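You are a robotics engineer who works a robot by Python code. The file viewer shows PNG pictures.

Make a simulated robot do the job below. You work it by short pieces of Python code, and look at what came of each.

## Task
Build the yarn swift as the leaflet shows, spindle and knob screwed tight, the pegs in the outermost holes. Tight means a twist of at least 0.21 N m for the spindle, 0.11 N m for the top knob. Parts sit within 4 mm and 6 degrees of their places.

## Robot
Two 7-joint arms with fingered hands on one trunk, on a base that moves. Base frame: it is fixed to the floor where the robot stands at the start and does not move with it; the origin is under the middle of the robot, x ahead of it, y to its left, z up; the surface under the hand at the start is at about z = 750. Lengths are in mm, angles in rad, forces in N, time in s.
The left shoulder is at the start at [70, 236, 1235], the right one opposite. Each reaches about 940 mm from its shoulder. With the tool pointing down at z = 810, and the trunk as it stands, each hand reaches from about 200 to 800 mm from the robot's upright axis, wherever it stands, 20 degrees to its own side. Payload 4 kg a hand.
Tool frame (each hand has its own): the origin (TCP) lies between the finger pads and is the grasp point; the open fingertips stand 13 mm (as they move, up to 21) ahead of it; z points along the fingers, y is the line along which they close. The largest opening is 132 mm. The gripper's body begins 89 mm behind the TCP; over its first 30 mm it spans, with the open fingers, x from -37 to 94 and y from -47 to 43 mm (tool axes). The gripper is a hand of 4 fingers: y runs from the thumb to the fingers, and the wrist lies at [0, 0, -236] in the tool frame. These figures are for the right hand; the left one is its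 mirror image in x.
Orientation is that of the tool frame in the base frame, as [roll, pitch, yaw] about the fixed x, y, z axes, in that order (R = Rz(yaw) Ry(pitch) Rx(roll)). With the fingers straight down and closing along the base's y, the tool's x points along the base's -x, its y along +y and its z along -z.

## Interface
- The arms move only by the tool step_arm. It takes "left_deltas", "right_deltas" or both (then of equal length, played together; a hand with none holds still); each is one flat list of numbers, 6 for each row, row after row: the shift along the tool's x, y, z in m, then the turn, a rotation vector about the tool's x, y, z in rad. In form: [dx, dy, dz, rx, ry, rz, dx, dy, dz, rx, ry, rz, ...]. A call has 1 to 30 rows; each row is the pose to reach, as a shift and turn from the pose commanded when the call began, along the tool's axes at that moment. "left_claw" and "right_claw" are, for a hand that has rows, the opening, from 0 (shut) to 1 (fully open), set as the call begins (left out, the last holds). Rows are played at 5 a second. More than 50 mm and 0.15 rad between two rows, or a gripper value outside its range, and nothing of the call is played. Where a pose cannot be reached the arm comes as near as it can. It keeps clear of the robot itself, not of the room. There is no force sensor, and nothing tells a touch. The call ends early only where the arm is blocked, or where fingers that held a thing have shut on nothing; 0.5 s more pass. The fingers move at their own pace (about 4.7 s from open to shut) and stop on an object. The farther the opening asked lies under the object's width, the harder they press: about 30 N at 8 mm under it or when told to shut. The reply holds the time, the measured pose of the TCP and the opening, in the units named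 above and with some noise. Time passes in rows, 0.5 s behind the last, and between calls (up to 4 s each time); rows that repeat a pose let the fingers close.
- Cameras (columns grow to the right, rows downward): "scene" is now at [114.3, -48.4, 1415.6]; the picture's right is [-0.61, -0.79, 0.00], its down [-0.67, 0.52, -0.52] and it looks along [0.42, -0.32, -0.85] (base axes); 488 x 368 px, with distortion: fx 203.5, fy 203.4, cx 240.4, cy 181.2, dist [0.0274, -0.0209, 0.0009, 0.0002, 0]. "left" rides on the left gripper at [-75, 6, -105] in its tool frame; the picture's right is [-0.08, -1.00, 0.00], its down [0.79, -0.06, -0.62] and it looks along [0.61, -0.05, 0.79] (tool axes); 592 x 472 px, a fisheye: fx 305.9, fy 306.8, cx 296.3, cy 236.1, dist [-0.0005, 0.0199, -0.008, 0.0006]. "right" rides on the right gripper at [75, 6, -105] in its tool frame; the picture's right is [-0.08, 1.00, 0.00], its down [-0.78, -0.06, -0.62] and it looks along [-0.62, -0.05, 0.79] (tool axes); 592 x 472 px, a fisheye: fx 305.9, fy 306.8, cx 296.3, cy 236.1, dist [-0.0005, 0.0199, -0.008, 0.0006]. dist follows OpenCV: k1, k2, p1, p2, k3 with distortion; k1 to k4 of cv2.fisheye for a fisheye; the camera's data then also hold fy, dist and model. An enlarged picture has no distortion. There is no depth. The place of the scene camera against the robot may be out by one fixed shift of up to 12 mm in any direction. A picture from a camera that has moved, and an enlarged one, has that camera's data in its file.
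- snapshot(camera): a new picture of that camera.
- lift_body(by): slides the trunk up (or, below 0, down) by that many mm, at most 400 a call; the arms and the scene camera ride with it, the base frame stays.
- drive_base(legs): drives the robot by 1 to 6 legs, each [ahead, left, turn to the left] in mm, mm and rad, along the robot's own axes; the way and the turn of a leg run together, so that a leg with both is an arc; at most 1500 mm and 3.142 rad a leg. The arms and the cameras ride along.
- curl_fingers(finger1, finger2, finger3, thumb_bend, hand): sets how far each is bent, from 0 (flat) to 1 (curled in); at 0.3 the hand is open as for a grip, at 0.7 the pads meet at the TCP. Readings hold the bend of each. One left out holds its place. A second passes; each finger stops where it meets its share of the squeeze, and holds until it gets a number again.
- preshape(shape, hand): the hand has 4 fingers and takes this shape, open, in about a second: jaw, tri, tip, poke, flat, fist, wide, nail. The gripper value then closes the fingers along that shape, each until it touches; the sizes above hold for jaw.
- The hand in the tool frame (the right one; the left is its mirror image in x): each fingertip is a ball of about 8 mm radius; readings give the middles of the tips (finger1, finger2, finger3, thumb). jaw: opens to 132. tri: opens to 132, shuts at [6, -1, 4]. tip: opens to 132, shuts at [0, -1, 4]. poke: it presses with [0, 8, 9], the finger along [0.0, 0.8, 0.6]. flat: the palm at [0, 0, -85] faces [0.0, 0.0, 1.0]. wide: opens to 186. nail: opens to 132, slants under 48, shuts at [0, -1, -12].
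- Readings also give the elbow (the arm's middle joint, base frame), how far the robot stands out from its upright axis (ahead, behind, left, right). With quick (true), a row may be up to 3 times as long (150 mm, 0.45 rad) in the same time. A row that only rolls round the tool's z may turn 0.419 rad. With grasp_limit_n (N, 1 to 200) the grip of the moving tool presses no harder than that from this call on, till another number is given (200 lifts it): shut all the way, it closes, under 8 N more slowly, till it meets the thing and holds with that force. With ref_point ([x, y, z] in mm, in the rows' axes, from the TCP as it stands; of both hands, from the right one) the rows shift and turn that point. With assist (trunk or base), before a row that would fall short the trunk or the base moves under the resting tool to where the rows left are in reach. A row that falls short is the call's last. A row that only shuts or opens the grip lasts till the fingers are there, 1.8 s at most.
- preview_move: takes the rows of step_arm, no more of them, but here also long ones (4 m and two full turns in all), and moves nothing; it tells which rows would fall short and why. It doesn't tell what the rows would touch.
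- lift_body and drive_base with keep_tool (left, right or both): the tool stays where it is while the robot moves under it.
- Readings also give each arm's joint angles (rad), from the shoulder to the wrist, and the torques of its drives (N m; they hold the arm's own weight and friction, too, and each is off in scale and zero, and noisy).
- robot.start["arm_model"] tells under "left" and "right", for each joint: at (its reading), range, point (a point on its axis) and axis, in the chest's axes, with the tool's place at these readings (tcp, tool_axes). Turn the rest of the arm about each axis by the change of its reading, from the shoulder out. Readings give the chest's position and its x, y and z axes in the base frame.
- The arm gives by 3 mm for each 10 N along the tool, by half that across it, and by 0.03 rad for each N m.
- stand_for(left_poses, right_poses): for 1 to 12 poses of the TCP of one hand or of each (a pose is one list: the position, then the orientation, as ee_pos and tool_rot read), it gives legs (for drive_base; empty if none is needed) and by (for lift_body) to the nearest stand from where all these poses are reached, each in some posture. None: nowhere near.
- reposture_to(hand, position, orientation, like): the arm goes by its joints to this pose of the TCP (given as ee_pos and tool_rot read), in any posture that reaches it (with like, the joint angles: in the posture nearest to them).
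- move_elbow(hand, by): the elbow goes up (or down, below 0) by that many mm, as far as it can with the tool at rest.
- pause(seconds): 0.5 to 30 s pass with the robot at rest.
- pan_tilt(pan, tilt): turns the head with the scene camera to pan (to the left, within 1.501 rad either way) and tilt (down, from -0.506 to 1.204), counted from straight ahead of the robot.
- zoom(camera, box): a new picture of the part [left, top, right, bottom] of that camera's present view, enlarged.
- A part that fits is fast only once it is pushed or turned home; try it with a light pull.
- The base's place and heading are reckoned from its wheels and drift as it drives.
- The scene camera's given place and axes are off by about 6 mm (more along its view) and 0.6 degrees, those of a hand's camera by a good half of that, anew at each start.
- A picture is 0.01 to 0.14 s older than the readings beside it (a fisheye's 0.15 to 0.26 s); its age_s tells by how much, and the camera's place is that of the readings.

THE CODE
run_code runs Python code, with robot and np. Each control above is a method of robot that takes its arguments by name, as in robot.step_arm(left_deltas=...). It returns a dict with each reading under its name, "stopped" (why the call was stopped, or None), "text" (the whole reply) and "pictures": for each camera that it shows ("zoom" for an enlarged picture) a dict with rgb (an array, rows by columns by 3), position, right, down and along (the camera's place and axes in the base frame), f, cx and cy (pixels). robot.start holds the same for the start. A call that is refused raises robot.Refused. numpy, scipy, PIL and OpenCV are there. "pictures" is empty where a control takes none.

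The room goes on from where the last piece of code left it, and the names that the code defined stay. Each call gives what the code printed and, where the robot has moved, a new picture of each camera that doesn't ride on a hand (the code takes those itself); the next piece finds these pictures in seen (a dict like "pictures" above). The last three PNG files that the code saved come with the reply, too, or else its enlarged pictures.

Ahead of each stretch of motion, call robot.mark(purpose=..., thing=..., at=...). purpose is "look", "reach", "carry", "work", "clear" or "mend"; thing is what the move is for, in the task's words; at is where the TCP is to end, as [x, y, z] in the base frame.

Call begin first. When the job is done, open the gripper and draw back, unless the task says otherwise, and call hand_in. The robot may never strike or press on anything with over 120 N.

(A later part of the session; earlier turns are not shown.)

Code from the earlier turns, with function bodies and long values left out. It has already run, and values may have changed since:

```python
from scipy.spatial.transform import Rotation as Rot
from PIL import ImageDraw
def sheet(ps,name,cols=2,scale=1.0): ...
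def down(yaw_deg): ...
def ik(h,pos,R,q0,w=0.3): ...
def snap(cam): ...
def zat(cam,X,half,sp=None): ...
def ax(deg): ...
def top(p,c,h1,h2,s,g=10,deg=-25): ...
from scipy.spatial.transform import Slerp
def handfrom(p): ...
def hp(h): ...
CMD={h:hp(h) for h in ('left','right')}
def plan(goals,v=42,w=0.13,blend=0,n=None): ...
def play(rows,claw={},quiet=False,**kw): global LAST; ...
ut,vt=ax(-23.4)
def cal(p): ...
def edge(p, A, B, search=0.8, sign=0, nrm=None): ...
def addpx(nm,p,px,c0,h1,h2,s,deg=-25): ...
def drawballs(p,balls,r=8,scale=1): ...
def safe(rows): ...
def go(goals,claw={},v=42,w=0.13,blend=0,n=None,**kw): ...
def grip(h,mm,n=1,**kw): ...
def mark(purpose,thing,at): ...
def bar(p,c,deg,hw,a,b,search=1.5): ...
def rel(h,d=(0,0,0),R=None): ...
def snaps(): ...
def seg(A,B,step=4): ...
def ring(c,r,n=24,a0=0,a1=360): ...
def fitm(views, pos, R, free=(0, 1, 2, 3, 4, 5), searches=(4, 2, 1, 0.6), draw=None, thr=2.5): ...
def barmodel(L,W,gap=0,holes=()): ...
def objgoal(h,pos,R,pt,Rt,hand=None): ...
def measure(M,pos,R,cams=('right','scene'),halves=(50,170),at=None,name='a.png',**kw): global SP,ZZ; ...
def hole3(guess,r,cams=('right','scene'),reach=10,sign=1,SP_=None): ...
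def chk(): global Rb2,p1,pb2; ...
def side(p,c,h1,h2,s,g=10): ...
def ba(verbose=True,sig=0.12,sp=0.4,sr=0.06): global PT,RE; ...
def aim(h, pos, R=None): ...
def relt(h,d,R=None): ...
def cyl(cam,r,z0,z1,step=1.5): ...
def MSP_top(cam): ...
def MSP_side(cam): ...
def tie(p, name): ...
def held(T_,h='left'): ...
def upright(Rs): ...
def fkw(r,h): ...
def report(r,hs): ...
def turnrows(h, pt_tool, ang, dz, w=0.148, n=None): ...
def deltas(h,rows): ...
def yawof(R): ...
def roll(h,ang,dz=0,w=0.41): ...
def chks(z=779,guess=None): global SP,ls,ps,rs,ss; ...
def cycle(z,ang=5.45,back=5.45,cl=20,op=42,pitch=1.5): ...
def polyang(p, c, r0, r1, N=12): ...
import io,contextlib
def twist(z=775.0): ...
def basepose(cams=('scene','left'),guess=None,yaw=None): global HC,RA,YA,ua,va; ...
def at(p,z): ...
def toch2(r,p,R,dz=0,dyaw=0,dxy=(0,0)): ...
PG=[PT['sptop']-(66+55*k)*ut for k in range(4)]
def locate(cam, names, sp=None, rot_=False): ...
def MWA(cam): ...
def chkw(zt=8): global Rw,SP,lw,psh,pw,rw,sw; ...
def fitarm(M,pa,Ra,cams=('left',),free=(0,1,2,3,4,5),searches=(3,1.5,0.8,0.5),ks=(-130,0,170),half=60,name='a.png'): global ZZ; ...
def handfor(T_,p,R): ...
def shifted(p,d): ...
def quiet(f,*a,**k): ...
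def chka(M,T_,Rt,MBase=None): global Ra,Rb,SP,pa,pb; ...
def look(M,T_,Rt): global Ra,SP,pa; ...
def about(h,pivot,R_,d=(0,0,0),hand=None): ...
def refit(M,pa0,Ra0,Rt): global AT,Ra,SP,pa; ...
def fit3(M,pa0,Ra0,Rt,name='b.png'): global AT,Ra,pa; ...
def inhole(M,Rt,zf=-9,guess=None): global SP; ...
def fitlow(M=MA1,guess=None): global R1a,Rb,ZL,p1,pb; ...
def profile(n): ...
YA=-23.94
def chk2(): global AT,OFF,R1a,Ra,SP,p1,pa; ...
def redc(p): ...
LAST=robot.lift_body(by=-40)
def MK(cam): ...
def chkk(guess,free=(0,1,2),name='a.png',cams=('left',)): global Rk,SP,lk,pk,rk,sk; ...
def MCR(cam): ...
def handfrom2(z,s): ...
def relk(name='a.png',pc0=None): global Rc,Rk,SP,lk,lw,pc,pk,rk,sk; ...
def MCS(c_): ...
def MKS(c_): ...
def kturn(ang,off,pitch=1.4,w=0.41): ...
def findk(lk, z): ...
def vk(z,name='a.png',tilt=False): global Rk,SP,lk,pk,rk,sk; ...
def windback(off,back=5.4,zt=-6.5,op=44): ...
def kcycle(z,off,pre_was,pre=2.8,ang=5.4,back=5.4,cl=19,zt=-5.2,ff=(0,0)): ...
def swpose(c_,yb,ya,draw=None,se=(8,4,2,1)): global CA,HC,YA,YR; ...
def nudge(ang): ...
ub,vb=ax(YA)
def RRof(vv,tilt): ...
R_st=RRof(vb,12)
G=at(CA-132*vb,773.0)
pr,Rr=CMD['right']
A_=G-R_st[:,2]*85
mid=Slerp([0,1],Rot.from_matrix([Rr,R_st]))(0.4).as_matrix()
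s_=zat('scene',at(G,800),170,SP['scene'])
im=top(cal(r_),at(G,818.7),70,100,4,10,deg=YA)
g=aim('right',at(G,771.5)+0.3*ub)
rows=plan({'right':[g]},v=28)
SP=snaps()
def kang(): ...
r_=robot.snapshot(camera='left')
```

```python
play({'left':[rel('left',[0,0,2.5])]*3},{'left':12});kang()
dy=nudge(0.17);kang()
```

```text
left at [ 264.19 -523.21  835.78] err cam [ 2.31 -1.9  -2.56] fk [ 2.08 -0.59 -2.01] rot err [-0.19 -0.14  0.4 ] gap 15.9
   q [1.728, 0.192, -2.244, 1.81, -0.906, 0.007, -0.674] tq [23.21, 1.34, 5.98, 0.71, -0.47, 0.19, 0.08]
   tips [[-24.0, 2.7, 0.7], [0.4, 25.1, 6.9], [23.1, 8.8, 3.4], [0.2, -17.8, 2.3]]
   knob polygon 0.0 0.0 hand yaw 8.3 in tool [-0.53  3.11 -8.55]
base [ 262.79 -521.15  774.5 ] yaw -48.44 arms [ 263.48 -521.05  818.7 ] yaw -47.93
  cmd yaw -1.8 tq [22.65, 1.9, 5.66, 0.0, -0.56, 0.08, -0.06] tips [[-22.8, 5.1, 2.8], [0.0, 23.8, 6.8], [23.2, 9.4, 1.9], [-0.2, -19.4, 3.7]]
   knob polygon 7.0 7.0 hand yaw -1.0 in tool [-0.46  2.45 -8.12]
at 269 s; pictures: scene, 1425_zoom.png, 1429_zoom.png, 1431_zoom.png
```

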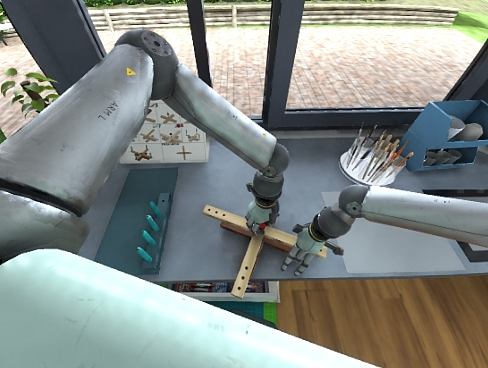

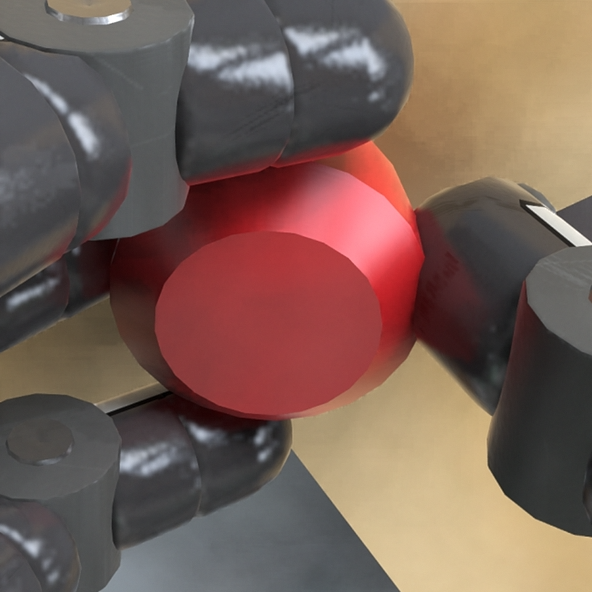

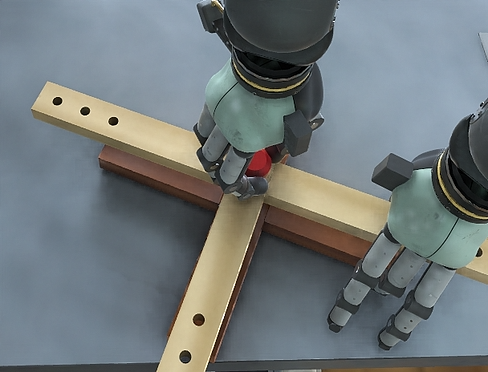

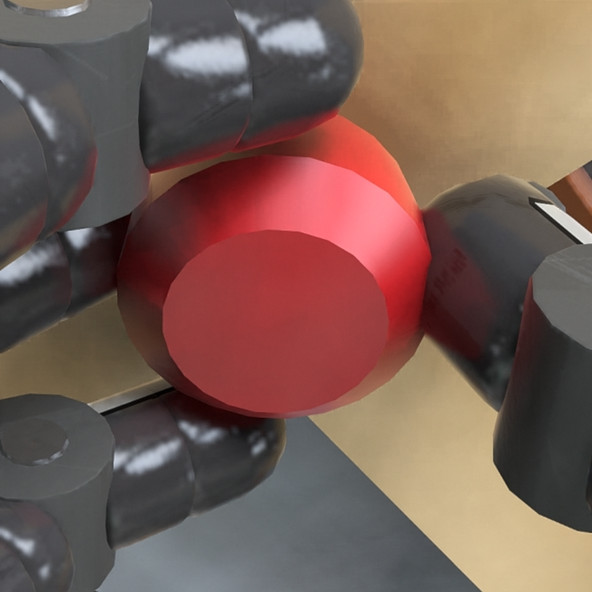

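```python
dy=nudge(0.2);kang()
sheet([zat('left',at(CA,835),45)],'a.png',cols=1)
```

```text
base [ 263.66 -520.62  774.5 ] yaw -48.50 arms [ 264.2  -520.66  818.7 ] yaw -48.12
  cmd yaw -13.3 tq [21.85, 2.48, 4.4, 0.35, -1.06, 0.3, -0.11] tips [[-22.6, 6.7, 3.5], [0.0, 23.8, 6.8], [23.9, 8.2, 2.6], [-0.2, -19.4, 3.7]]
   knob polygon 0.5 1.0 hand yaw -12.4 in tool [-0.37  1.87 -7.66]
at 270 s; pictures: scene, a.png
```

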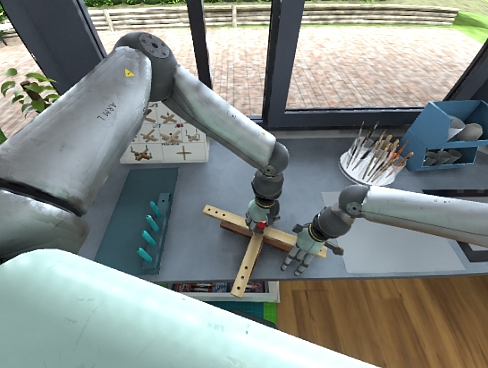

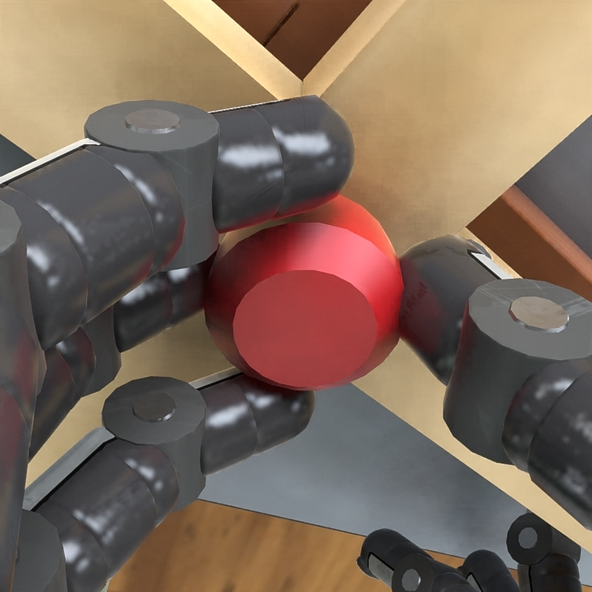

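```python
ub,vb=ax(YA);F=at(CA-150*ub,755)
s_=zat('scene',F,70);l_=zat('left',F,70)
im=top(cal(s_),at(F,750.5),50,50,6,10,deg=YA)
dd=ImageDraw.Draw(im);dd.rectangle([300-22*6,0,300+22*6,300],outline=(255,0,255))
sheet([s_,im,l_],'a.png',cols=3)
```

```text
at 270 s; pictures: a.png
```

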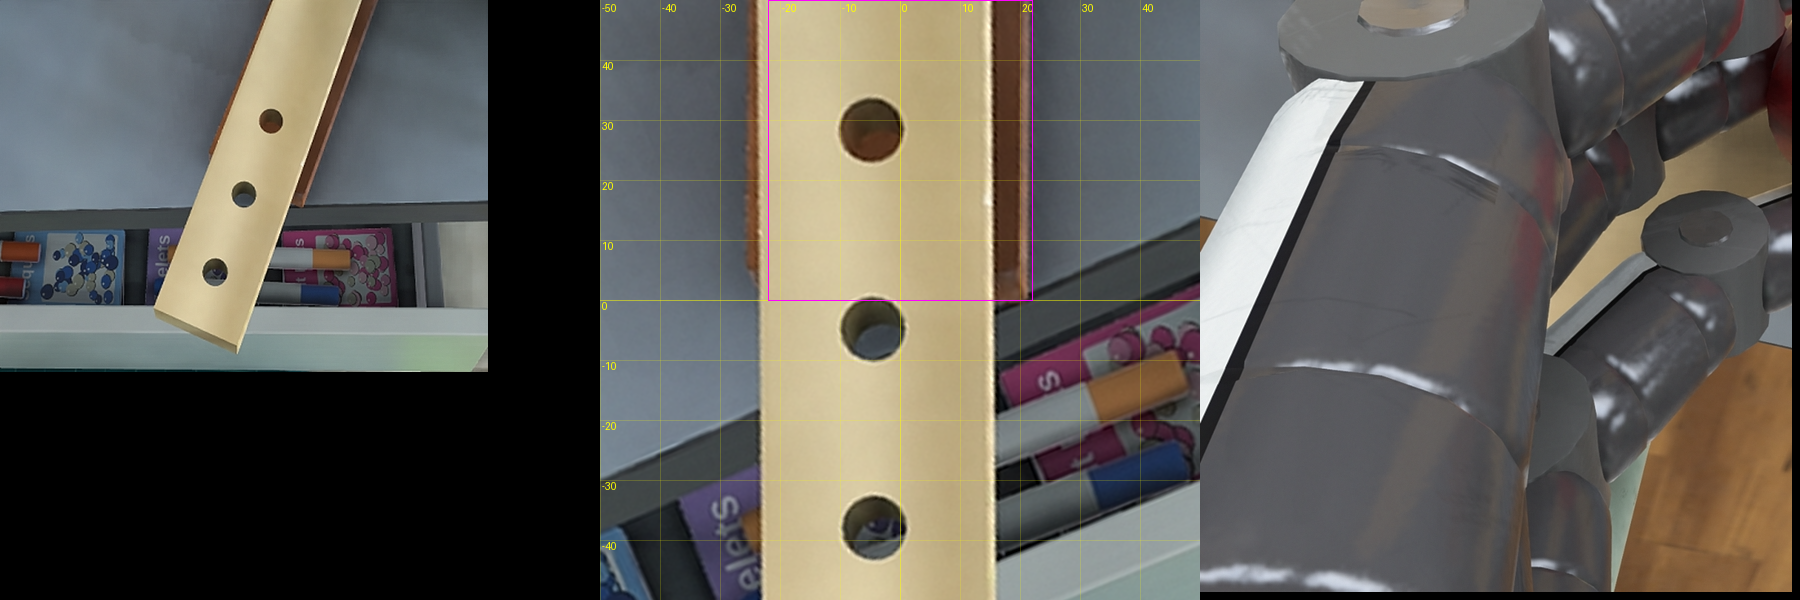

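```python
dS=30*ax(-10)[0]
q0=np.array(LAST['left_joint angles'])
for a_ in (0,90,180,270):
    p=at(CA+dS+200*ax(YR+a_)[0],858);q,e=ik('left',*toch2(LAST,p,down(-23),0),q0);print(a_,p,np.round(q,2),round(e,1));assert e<0.5
mark('mend','swift (slide back from the table edge)',CMD['left'][0]+dS)
go({'left':[rel('left',dS)],'right':[rel('right',dS)]},v=9)
swpose(CA+dS,YA,YR,se=(12,8,4,2,1));kang()
mark('clear','top knob',CMD['left'][0]+[0,0,60])
play({'left':[CMD['left'],rel('left',[0,0,1]),rel('left',[0,0,2])],'right':[CMD['right']]*3},{'left':44,'right':68})
dr=[];swpose(CA,YA,YR,dr);kang()
SP=snaps();sheet([SP['left'],SP['right'],dr[0]],'a.png',cols=3)
```

```text
0 [ 427.26 -674.79  858.  ] [ 1.64 -0.15 -2.57  0.77 -0.78  0.71 -1.59] 0.0
90 [ 442.66 -392.36  858.  ] [ 1.92  0.63 -2.53  1.84 -0.79  0.1  -1.68] 0.0
180 [ 160.23 -376.96  858.  ] [ 1.76  0.19 -2.26  2.37 -0.95 -0.31 -0.77] 0.0
270 [ 144.83 -659.39  858.  ] [ 1.71 -0.28 -2.16  1.37 -0.97  0.25 -1.1 ] 0.0
left at [ 291.84 -527.57  837.25] err cam [ 0.41 -1.05 -1.02] fk [-0.23  1.72 -1.11] rot err [0.05 0.26 0.74] gap 15.9
   q [1.735, 0.222, -2.264, 1.756, -0.892, 0.052, -1.112] tq [21.81, 1.53, 4.2, -1.22, -0.96, -0.17, -0.03]
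   tips [[-23.3, 6.1, 3.0], [0.0, 23.8, 6.8], [23.9, 8.2, 2.6], [-0.2, -19.4, 3.7]]
right at [ 193.16 -612.47  772.44] err cam [3.1  0.83 1.2 ] fk [2.22 2.09 2.71] rot err [ 0.09 -0.28  0.21] gap 40.3
   q [1.312, 0.487, -1.895, 1.714, -0.951, -0.229, -0.316] tq [17.38, 3.31, 5.08, 0.79, -0.42, -0.56, 0.12]
   tips [[22.8, 77.6, 3.9], [0.1, 27.5, 4.6], [-23.1, 84.5, 1.9], [0.0, -29.0, 3.1]]
base [ 291.03 -524.91  774.5 ] yaw -47.98 arms [ 290.96 -525.54  818.7 ] yaw -47.60
   knob polygon 3.0 2.0 hand yaw -12.6 in tool [ 0.19  1.49 -6.67]
left at [ 294.5  -525.58  838.97] err cam [ 3.07  0.93 -1.3 ] fk [ 2.34  1.99 -0.71] rot err [0.06 0.04 0.39] gap 43.6
   q [1.742, 0.225, -2.265, 1.759, -0.894, 0.054, -1.117] tq [21.82, 1.08, 5.49, -1.35, -0.1, 0.01, 0.09]
   tips [[-23.3, 29.1, 4.5], [0.1, 29.9, 4.8], [23.1, 30.1, 5.4], [0.0, -32.2, 3.1]]
right at [ 193.11 -613.25  770.41] err cam [ 3.05  0.05 -0.83] fk [0.61 1.35 1.42] rot err [-0.03 -0.19  0.13] gap 66.6
   q [1.311, 0.489, -1.897, 1.714, -0.951, -0.229, -0.316] tq [17.82, 0.76, 6.75, 2.17, 0.41, 0.15, 0.17]
   tips [[23.1, 101.3, -11.2], [0.2, 41.2, 5.8], [-24.1, 103.4, -12.0], [0.5, -42.6, 3.2]]
base [ 291.2 -525.   774.5] yaw -48.04 arms [ 291.28 -525.6   818.7 ] yaw -47.48
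   knob polygon 2.0 2.0 hand yaw -12.9 in tool [ 1.54  0.22 -5.13]
at 274 s; pictures: scene, a.png
```

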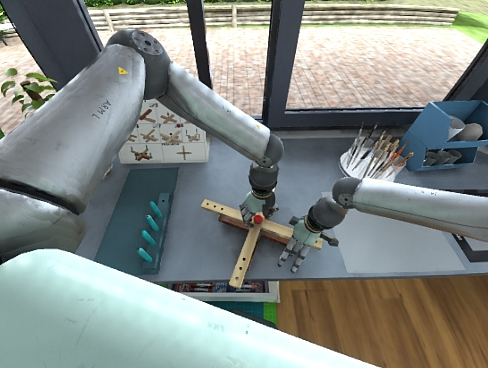

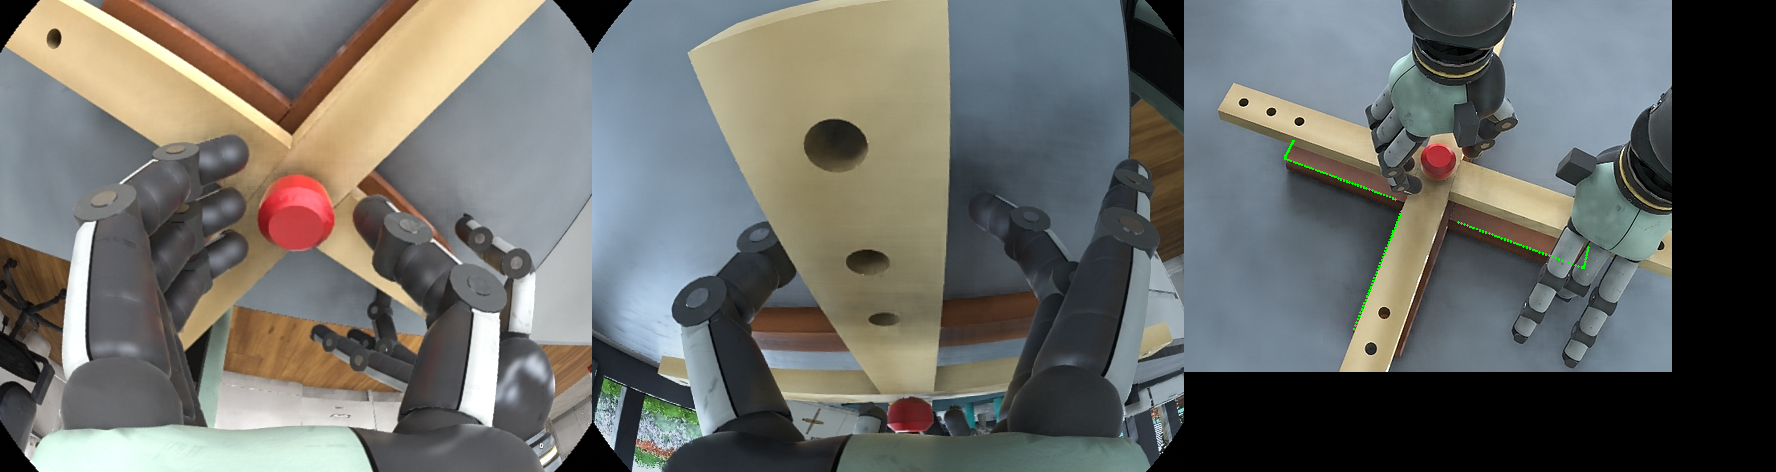

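```python
mark('clear','top knob and base bar',CMD['left'][0]+[8,12,70])
go({'left':[rel('left',[0,0,35]),rel('left',[8,12,70])],'right':[relt('right',[0,0,-88])]},v=36,blend=10)
SP=snaps();s_=zat('scene',at((PG[1]+PG[2])/2,825),125,SP['scene'])
dr=[];swpose(CA,YA,YR,dr)
sheet([s_,dr[1]],'a.png',scale=2)
sheet([SP['left'],zat('right',at(CA,825),40,SP['right'])],'b.png')
```

```text
left at [ 302.77 -515.76  910.09] err cam [ 3.35 -1.24 -0.18] fk [ 2.62  0.6  -0.77] rot err [0.07 0.06 0.38] gap 43.6
   q [1.883, 0.309, -2.203, 1.88, -0.974, 0.134, -1.094] tq [20.34, 1.35, 5.43, -1.81, -0.05, 0.06, 0.12]
   tips [[-23.3, 29.1, 4.5], [0.1, 29.9, 4.8], [23.1, 30.1, 5.4], [0.0, -32.2, 3.1]]
right at [ 177.22 -625.28  858.65] err cam [ 1.07 -0.08  1.33] fk [-0.68  0.68  2.87] rot err [ 0.01 -0.19  0.21] gap 66.7
   q [1.468, 0.59, -1.833, 1.909, -1.091, -0.148, -0.194] tq [17.69, 0.39, 7.0, 1.55, 0.36, 0.17, 0.0]
   tips [[23.3, 100.9, -9.8], [0.2, 41.2, 5.8], [-24.1, 103.4, -12.0], [0.5, -42.6, 3.2]]
base [ 291.17 -525.06  774.5 ] yaw -48.05 arms [ 291.16 -525.69  818.7 ] yaw -47.49
at 275 s; pictures: scene, a.png, b.png
```

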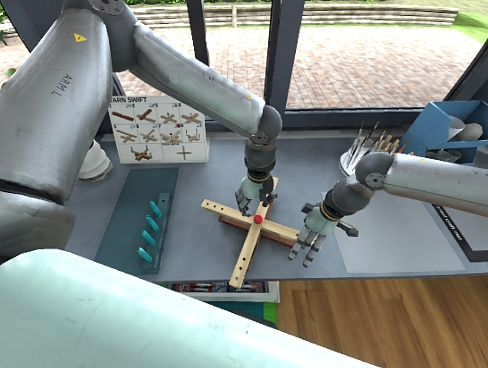

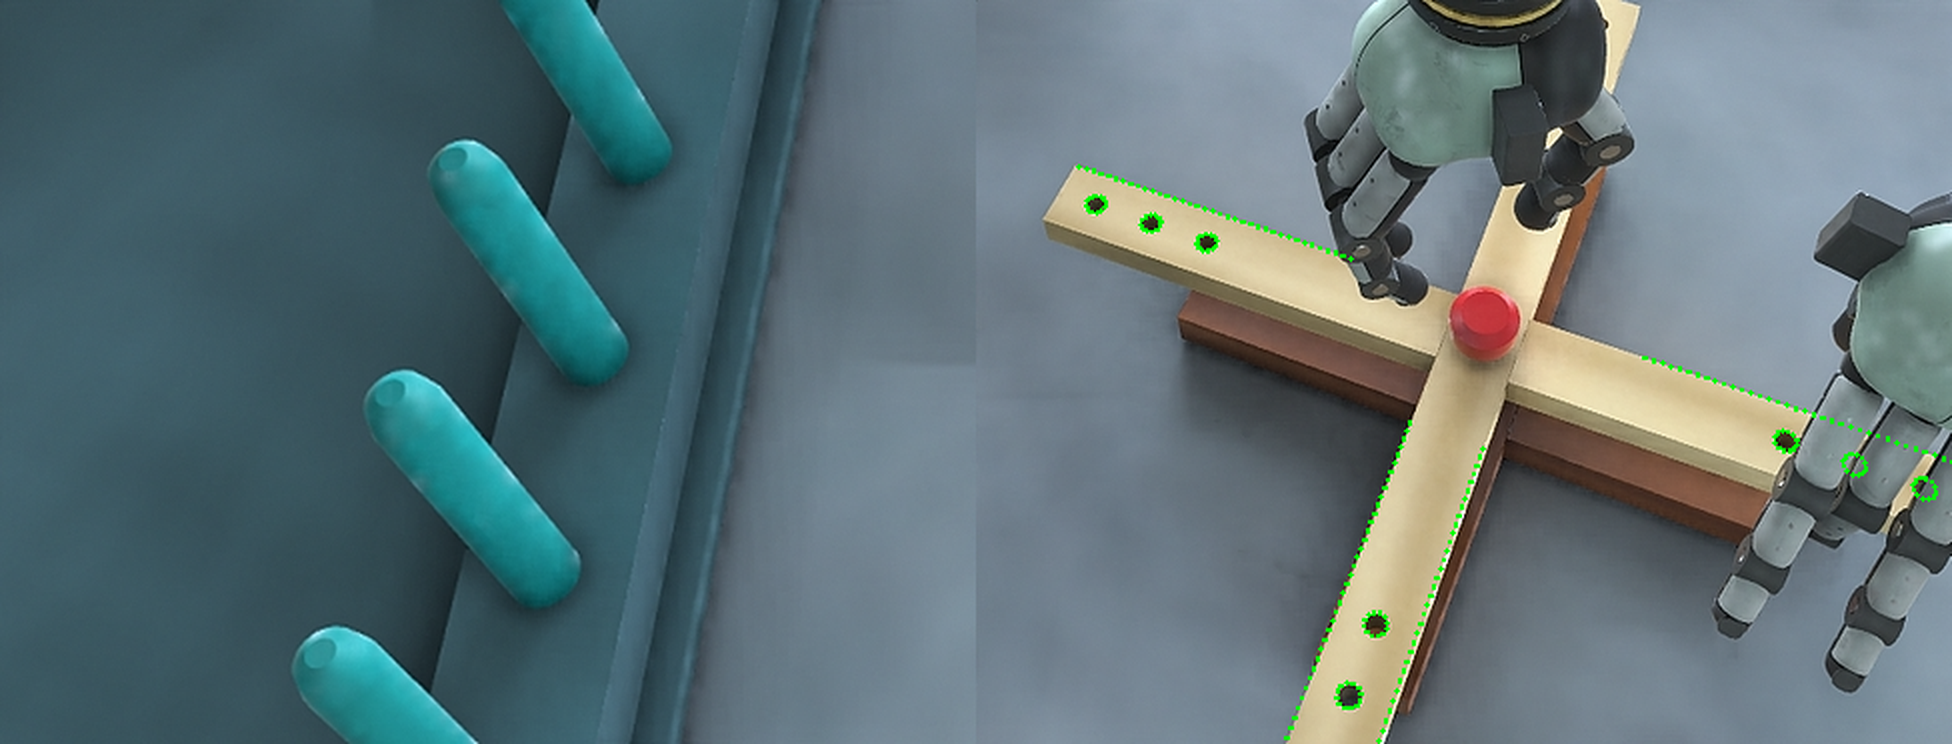

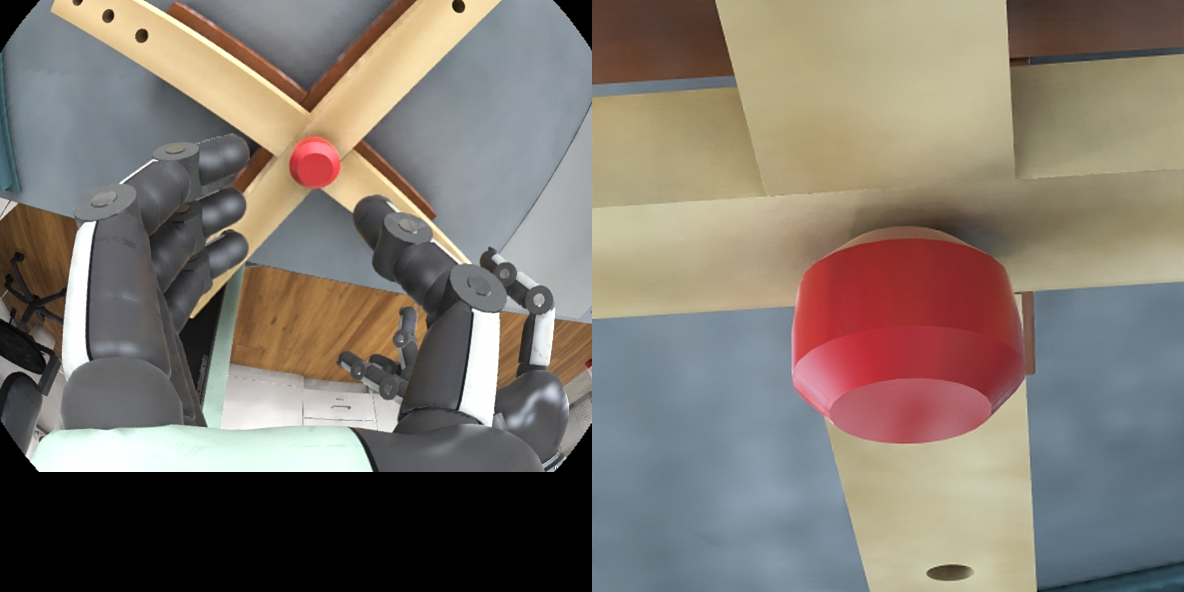

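```python
ims=[];PG2=[]
for k in range(4):
    s_=zat('scene',at(PG[k],825),75,SP['scene']);best=[]
    for r_ in (7,7.5,8,8.5,9):
        f=io.StringIO()
        with contextlib.redirect_stdout(f):
            p_,R_=fitm([(s_,lambda c_:np.vstack([cyl(c_,r_,8,85,2),ring((0,0,97),3,16)]))],at(PG[k],779),np.eye(3),free=(0,1),searches=(4,2,1),thr=1.5)
        print(k,r_,f.getvalue().strip())
    ims.append(side(s_,at(PG[k],828),16,70,7,4))
sheet(ims,'a.png',cols=4)
```

```text
0 7 fit [ 500.6  -211.16  779.  ] rpy [0. 0. 0.] med 0.12 [67]
0 7.5 fit [ 494.58 -211.86  779.  ] rpy [0. 0. 0.] med 0.10 [61]
0 8 fit [ 493.85 -211.45  779.  ] rpy [0. 0. 0.] med 0.10 [91]
0 8.5 fit [ 500.41 -209.7   779.  ] rpy [0. 0. 0.] med 0.16 [74]
0 9 fit [ 500.42 -210.8   779.  ] rpy [0. 0. 0.] med 0.06 [48]
1 7 fit [ 444.81 -190.67  779.  ] rpy [0. 0. 0.] med 0.06 [76]
1 7.5 fit [ 444.63 -190.18  779.  ] rpy [0. 0. 0.] med 0.04 [56]
1 8 fit [ 443.6  -189.89  779.  ] rpy [0. 0. 0.] med 0.09 [90]
1 8.5 fit [ 450.09 -188.23  779.  ] rpy [0. 0. 0.] med 0.19 [78]
1 9 fit [ 444.62 -190.54  779.  ] rpy [0. 0. 0.] med 0.04 [49]
2 7 fit [ 394.65 -168.58  779.  ] rpy [0. 0. 0.] med 0.04 [74]
2 7.5 fit [ 394.4  -168.16  779.  ] rpy [0. 0. 0.] med 0.01 [54]
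2 8 fit [ 394.17 -167.72  779.  ] rpy [0. 0. 0.] med 0.00 [90]
2 8.5 fit [ 394.42 -168.17  779.  ] rpy [0. 0. 0.] med 0.04 [54]
2 9 fit [ 394.67 -168.6   779.  ] rpy [0. 0. 0.] med 0.03 [54]
3 7 fit [ 349.44 -144.48  779.  ] rpy [0. 0. 0.] med 0.00 [53]
3 7.5 fit [ 349.2  -144.04  779.  ] rpy [0. 0. 0.] med 0.02 [47]
3 8 fit [ 342.62 -146.66  779.  ] rpy [0. 0. 0.] med 0.05 [89]
3 8.5 fit [ 349.26 -143.53  779.  ] rpy [0. 0. 0.] med 0.22 [73]
3 9 fit [ 349.33 -144.09  779.  ] rpy [0. 0. 0.] med 0.03 [42]
at 275 s; pictures: a.png
```

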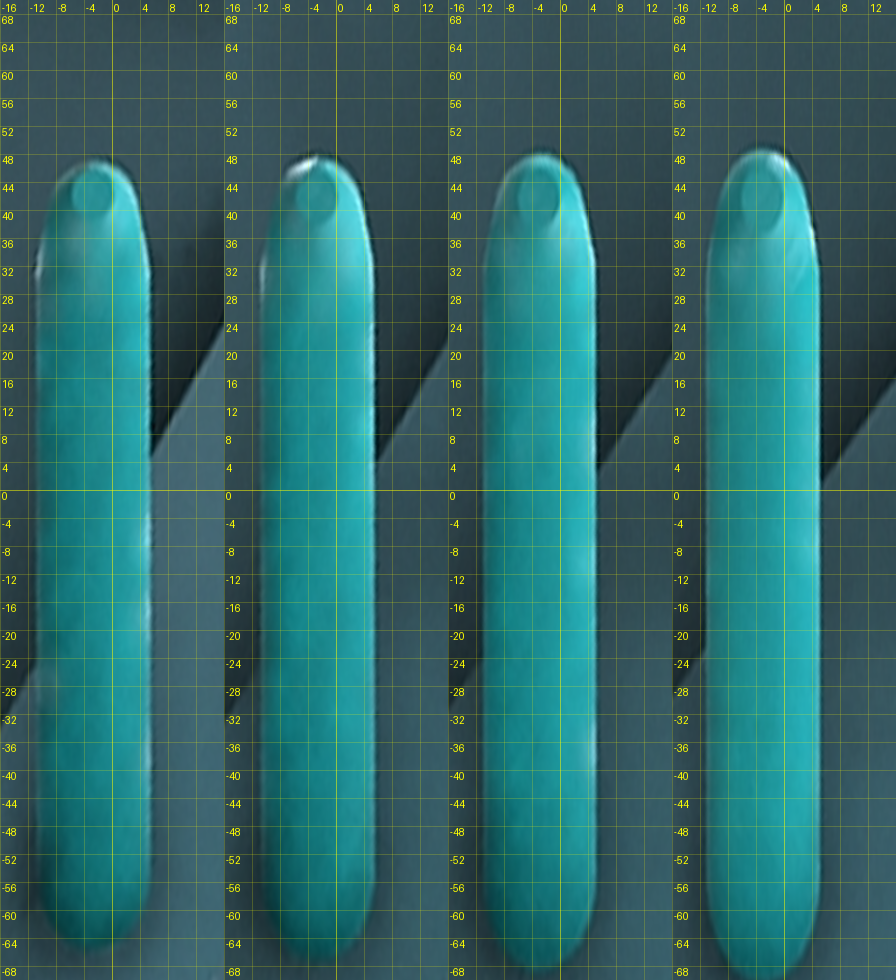

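```python
PG=[np.array([495.5,-211.4,779.])-55*k*ut for k in range(4)]
YP=-23.4
mark('reach','peg 1',at(PG[0],819))
LAST=robot.preshape(shape='tip',hand='left')
R_ob=RRof(ax(53)[0],25);OB=np.array([106,-812,842.])
pr,Rr=CMD['right']
go({'left':[(at(PG[0],905)-[2.5,0,0],down(YP))],'right':[(at(pr+0.6*(OB-pr),860),Slerp([0,1],Rot.from_matrix([Rr,R_ob]))(0.6).as_matrix()),(OB,R_ob)]},{'left':40,'right':95},v=32,w=0.12,blend=20)
def MPG(c_): return np.vstack([cyl(c_,7.95,6,85,2),ring((0,0,97),3,16)])
SP=snaps();l_=zat('left',at(PG[0],850),60,SP['left']);r_=zat('right',at(PG[0],850),90,SP['right']);s_=zat('scene',at(PG[0],850),90,SP['scene'])
sheet([SP['left'],l_,SP['right'],r_],'a.png')
```

```text
left at [ 492.4  -212.06  905.13] err cam [-0.6  -0.66  0.13] fk [-0.57  1.29 -0.19] rot err [-0.22 -0.06  0.34] gap 39.4
   q [1.944, 1.356, -2.239, 1.986, -1.258, -0.045, -2.194] tq [10.89, -8.1, 6.04, 1.11, 0.02, 0.01, 0.17]
   tips [[-23.5, 103.1, -13.0], [-0.1, 27.8, 5.5], [22.3, 100.9, -10.9], [0.0, -30.0, 3.8]]
right at [ 106.29 -811.12  843.42] err cam [0.29 0.88 1.42] fk [-0.28  2.08  0.5 ] rot err [-0.22  0.06  0.04] gap 90.5
   q [1.457, 0.911, -1.894, 1.492, -0.953, 0.342, -1.065] tq [17.85, 2.7, 7.26, 0.7, 0.32, 0.34, 0.17]
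   tips [[23.3, 100.9, -9.8], [-0.3, 55.4, 5.1], [-24.1, 103.4, -12.0], [0.5, -56.6, 3.0]]
at 279 s; pictures: scene, a.png
```

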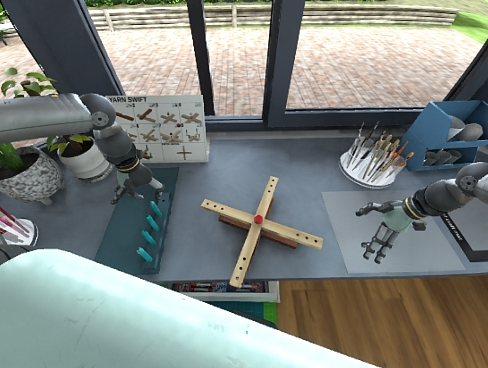

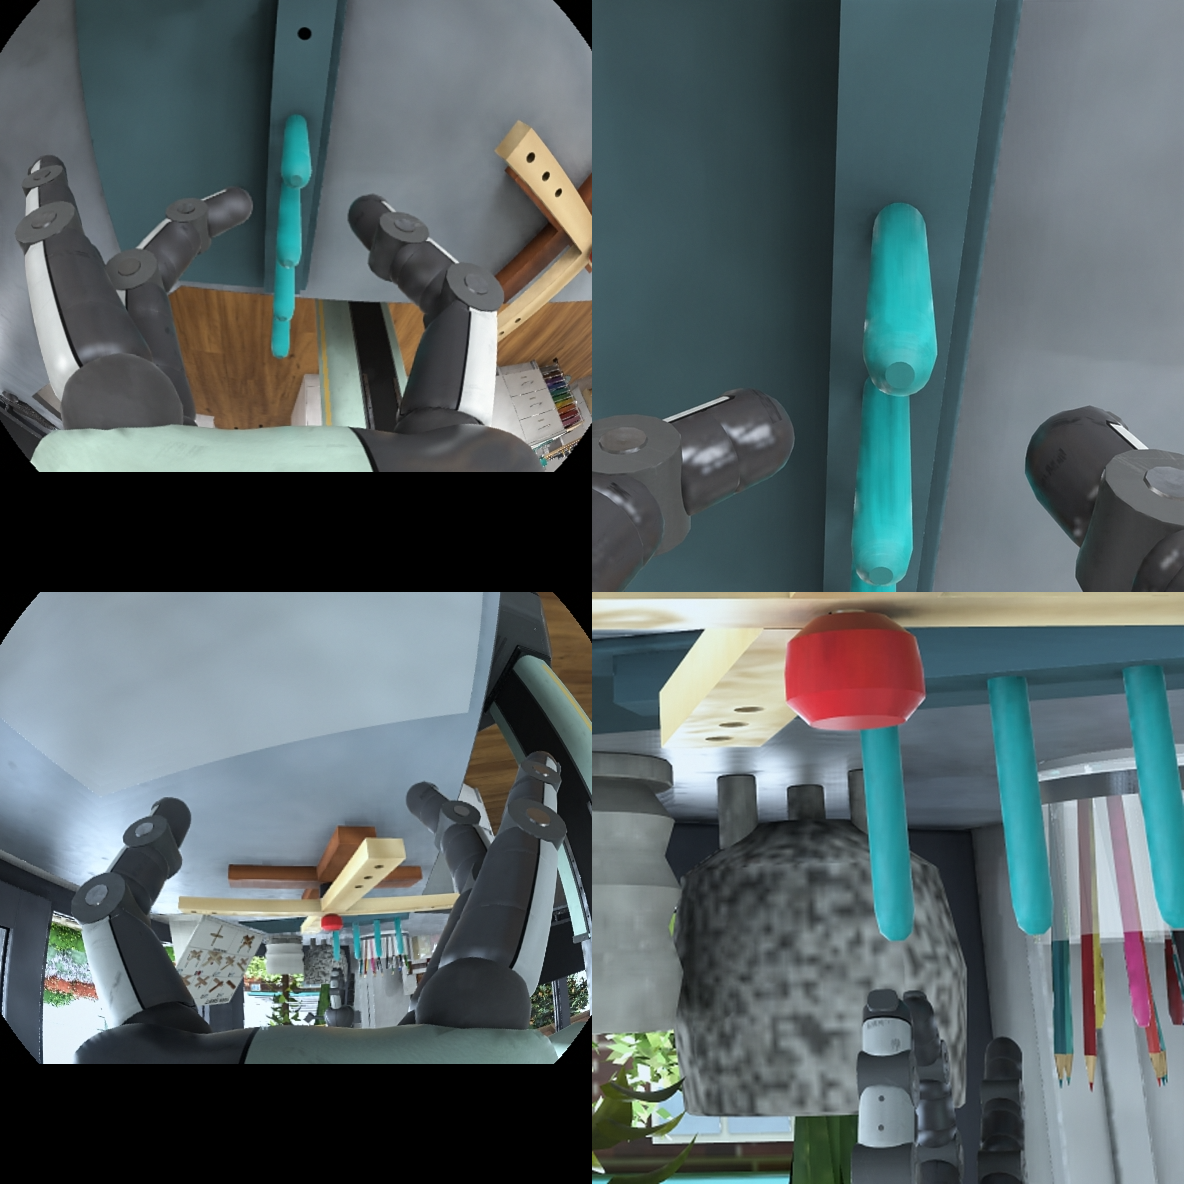

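```python
r_=zat('right',at(PG[1],828),55,SP['right']);dr=[]
def MPG(c_):
    a=np.degrees(np.arctan2(c_[1],c_[0]))
    return np.vstack([cyl(c_,7.95,3,84,2),ring((0,0,PL),2.95,30),ring((0,0,0),7.95,20,a-70,a+70)])
for PL in (94,95,96,97):
    p_,R_=fitm([(l_,MPG)],at(PG[0],779),np.eye(3),free=(0,1,2),searches=(4,2,1,0.6),thr=1.0,draw=dr)
sheet([side(r_,at(PG[1],828),20,58,8,2),dr[1]],'a.png')
```

```text
fit [ 494.74 -212.69  781.8 ] rpy [0. 0. 0.] med 0.06 [127]
fit [ 494.37 -212.57  780.09] rpy [0. 0. 0.] med 0.03 [127]
fit [ 493.99 -212.47  778.4 ] rpy [0. 0. 0.] med 0.05 [127]
fit [ 493.62 -212.36  776.68] rpy [0. 0. 0.] med 0.08 [127]
at 279 s; pictures: a.png
```

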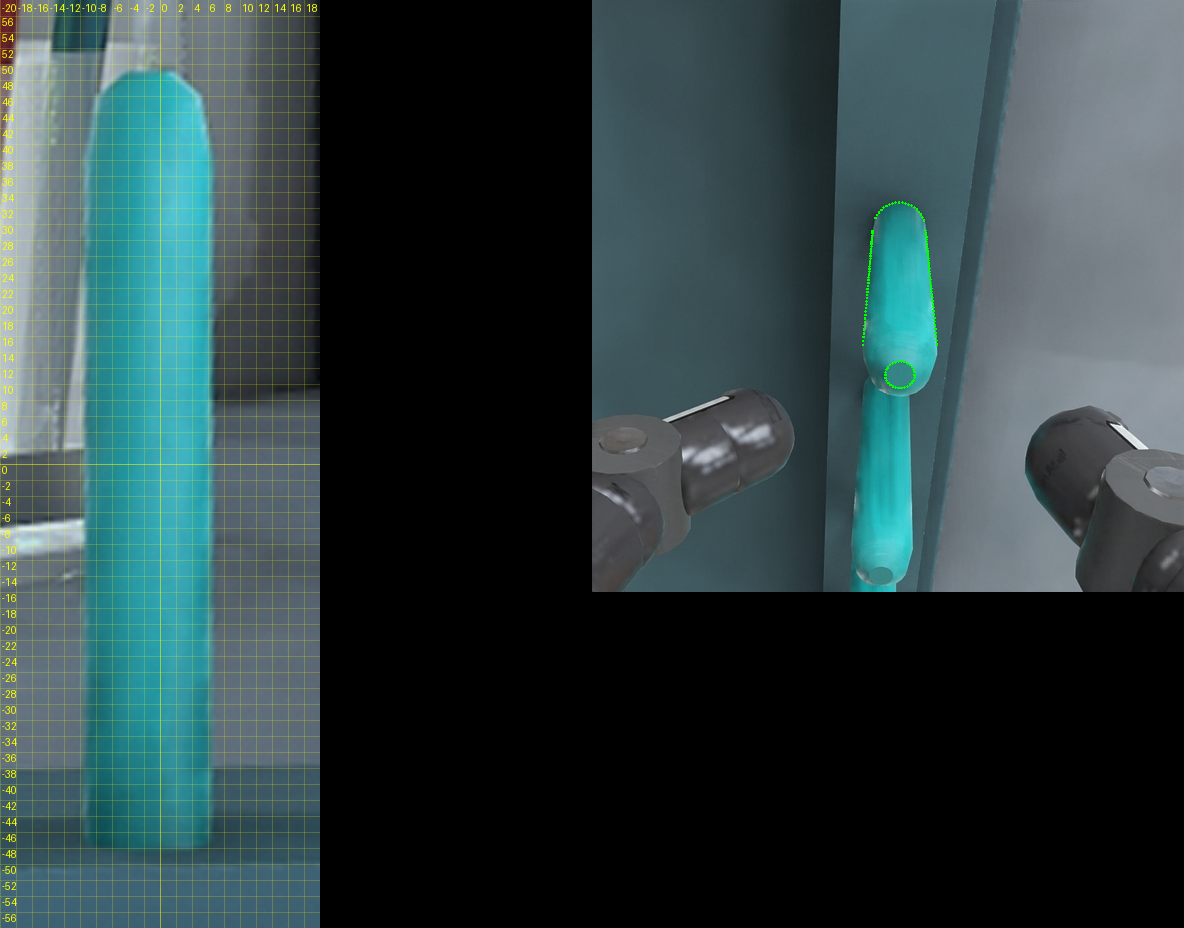

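```python
PL=95.2;PG[0]=np.array([494.3,-212.5,779.7])
go({'left':[aim('left',PG[0]+[0,0,40],down(YP))]},{'left':32},v=32)
def MPH(c_):
    a=np.degrees(np.arctan2(c_[1],c_[0]))
    return np.vstack([cyl(c_,7.95,2,20,1),cyl(c_,7.95,55,84,2),ring((0,0,PL),2.95,30),ring((0,0,0),7.95,20,a-70,a+70)])
def chkp(guess,R0g=None,tilt=False,name='a.png',cams=('left',)):
    global SP,pp,Rp,lp,rp,sp_
    SP=snaps();t,R=handfrom(SP['left']);g_=np.array(guess,float);dr=[];R0g=np.eye(3) if R0g is None else R0g
    lp=zat('left',g_+[0,0,48],45,SP['left']);rp=zat('right',g_+[0,0,35],65,SP['right']);sp_=zat('scene',g_+[0,0,35],75,SP['scene'])
    pp,Rp=quiet(fitm,[(lp,MPH)],g_,R0g,free=(0,1,2,3,4) if tilt else (0,1,2),searches=(3.5,2.5,1.5),thr=1.0)
    pp,Rp=fitm([(lp,MPH)],pp,Rp,free=(0,1,2,3,4) if tilt else (0,1,2),searches=(1.5,1,0.5),thr=1.0,draw=dr)
    print('shoulder in tool',R.T@(pp-t),'at tips',R.T@(pp+35*Rp[:,2]-t),'axis in tool (deg)',np.degrees(R.T@Rp[:,2])[:2])
    sheet([dr[0],side(rp,pp+[0,0,35],30,65,6,5),sp_],name,cols=3);return R.T@(pp-t)
off=chkp(PG[0])
```

```text
left at [ 496.82 -210.98  820.49] err cam [1.92 0.86 0.92] fk [ 0.98  3.03 -0.13] rot err [-0.17 -0.09  0.45] gap 30.6
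   q [1.609, 1.283, -2.145, 1.848, -1.049, -0.126, -2.265] tq [12.94, 0.26, 6.15, 1.91, 0.0, -0.09, 0.14]
   tips [[-22.7, 102.1, -12.2], [-0.5, 23.2, 5.4], [23.0, 100.7, -10.1], [-0.2, -25.2, 4.4]]
fit [ 494.9  -212.59  778.63] rpy [0. 0. 0.] med 0.03 [113]
shoulder in tool [ 1.12 -2.27 41.86] at tips [ 1.12 -2.24  6.86] axis in tool (deg) [0.   0.05]
at 281 s; pictures: scene, a.png
```

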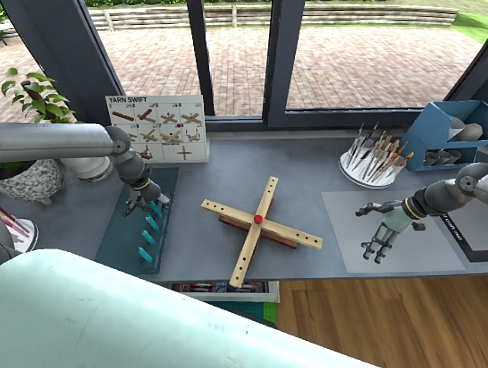

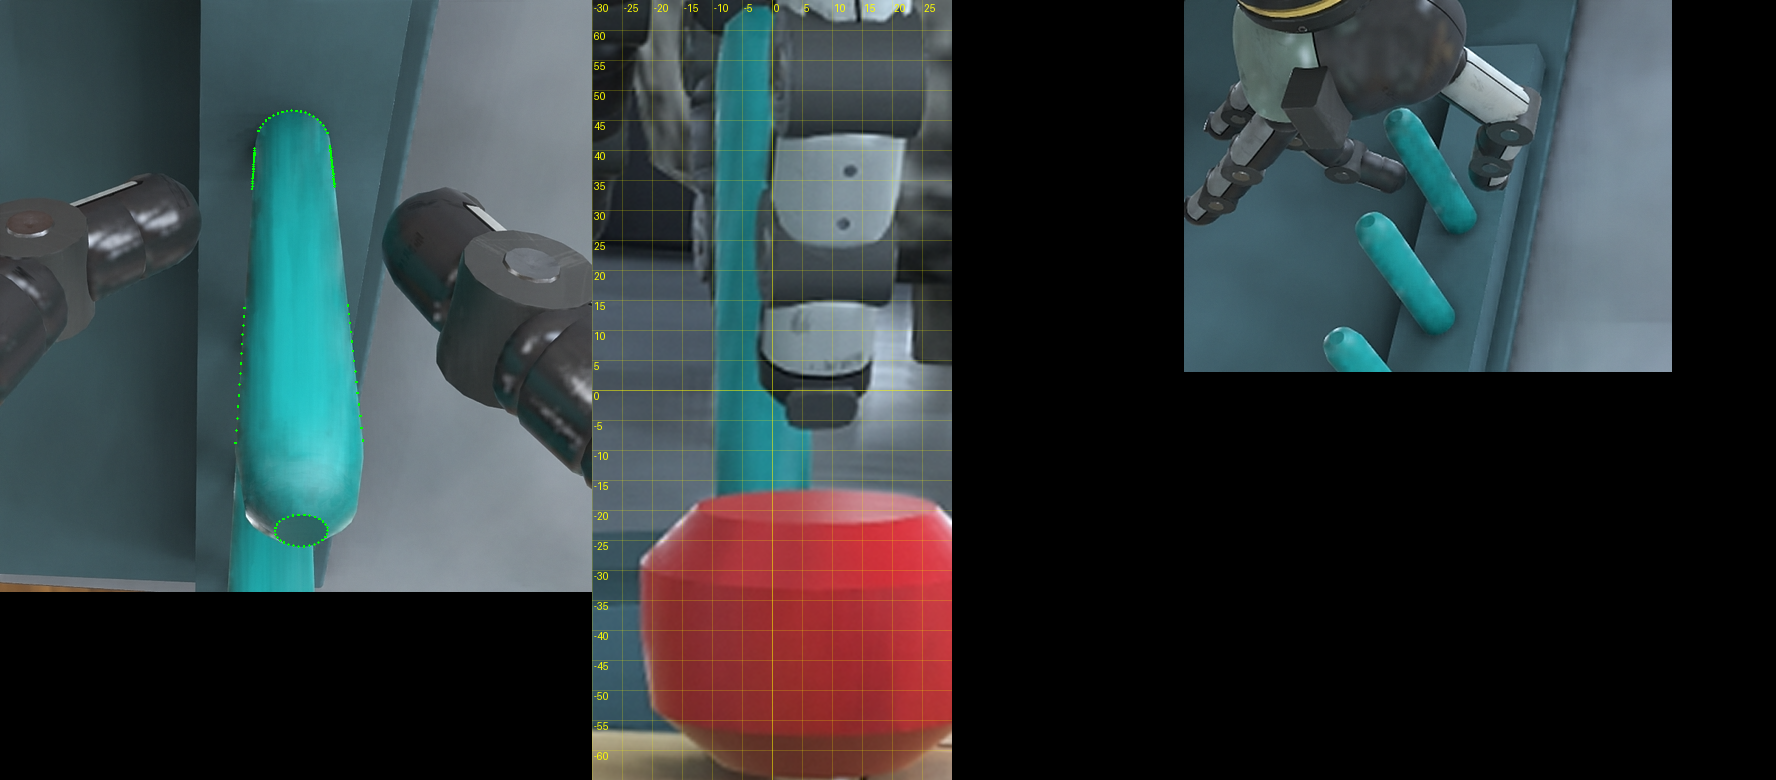

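```python
play({'left':[relt('left',[off[0],off[1]+1.0,0])]*4},{'left':9})
off=chkp(pp,tilt=True)
```

```text
left at [ 494.34 -212.33  819.94] err cam [0.97 0.23 0.37] fk [ 0.19  2.27 -0.69] rot err [-0.07 -0.25  0.4 ] gap 15.4
   q [1.607, 1.281, -2.145, 1.854, -1.047, -0.129, -2.258] tq [12.74, -1.57, 5.8, 1.79, 0.05, 0.06, 0.1]
   tips [[-22.7, 95.0, -5.7], [-0.3, 12.0, 2.8], [23.2, 94.7, -5.4], [-0.4, -14.8, 2.8]]
fit [ 494.65 -213.13  781.26] rpy [ 1.71 -1.96  0.04] med 0.02 [114]
shoulder in tool [-0.53 -0.75 38.67] at tips [ 0.08 -2.05  3.7 ] axis in tool (deg) [ 1.01 -2.14]
at 282 s; pictures: scene, a.png
```

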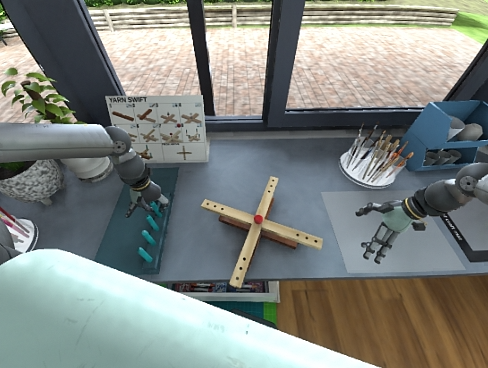

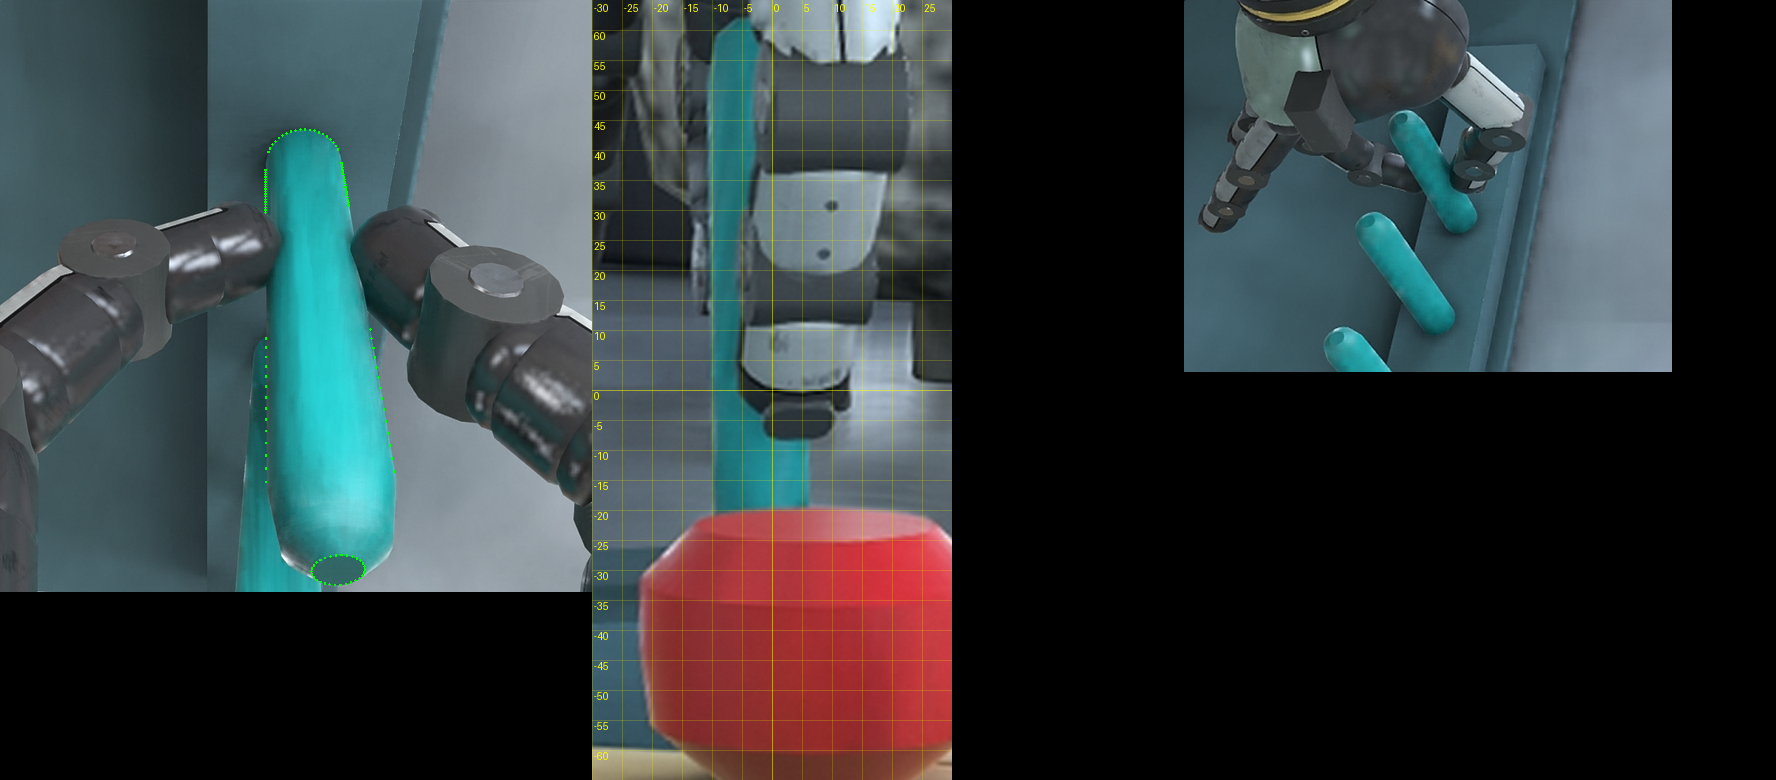

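```python
t,R=handfrom(SP['left']);TP=(R.T@(pp-t),R.T@Rp)
def holes(): return [CA+200*ax(YR+a_)[0] for a_ in (270,0,90,180)]
HO=holes();print(HO)
mark('carry','peg 1',HO[0]+[0,0,39])
play(safe({'left':[rel('left',[0,0,z]) for z in (5,14,26,44,66,82,88)]}))
g,Rg=held(TP);off=chkp(g,Rg,tilt=True)
r2=zat('right',pp,30,SP['right']);sheet([side(r2,pp-[0,0,5],20,20,18,2)],'b.png',cols=1)
```

```text
[array([ 143.73, -660.82,  818.7 ]), array([ 426.3 , -673.13,  818.7 ]), array([ 438.6 , -390.55,  818.7 ]), array([ 156.03, -378.25,  818.7 ])]
left at [ 492.61 -209.35  910.01] err cam [-0.75  3.21  2.44] fk [-0.5   4.75  1.19] rot err [-0.21 -0.14  0.45] gap 15.5
   q [1.77, 1.384, -2.019, 1.981, -1.323, -0.063, -2.211] tq [10.79, -4.75, 6.4, 0.68, -0.02, -0.01, 0.16]
   tips [[-22.6, 78.2, 3.8], [-0.3, 12.0, 2.8], [22.1, 85.8, 0.0], [0.1, -14.1, 2.1]]
fit [ 492.24 -210.76  871.59] rpy [-0.11 -1.39  0.15] med 0.02 [114]
shoulder in tool [-0.18 -1.46 38.42] at tips [ 0.59 -1.72  3.43] axis in tool (deg) [ 1.26 -0.41]
at 284 s; pictures: scene, a.png, b.png
```

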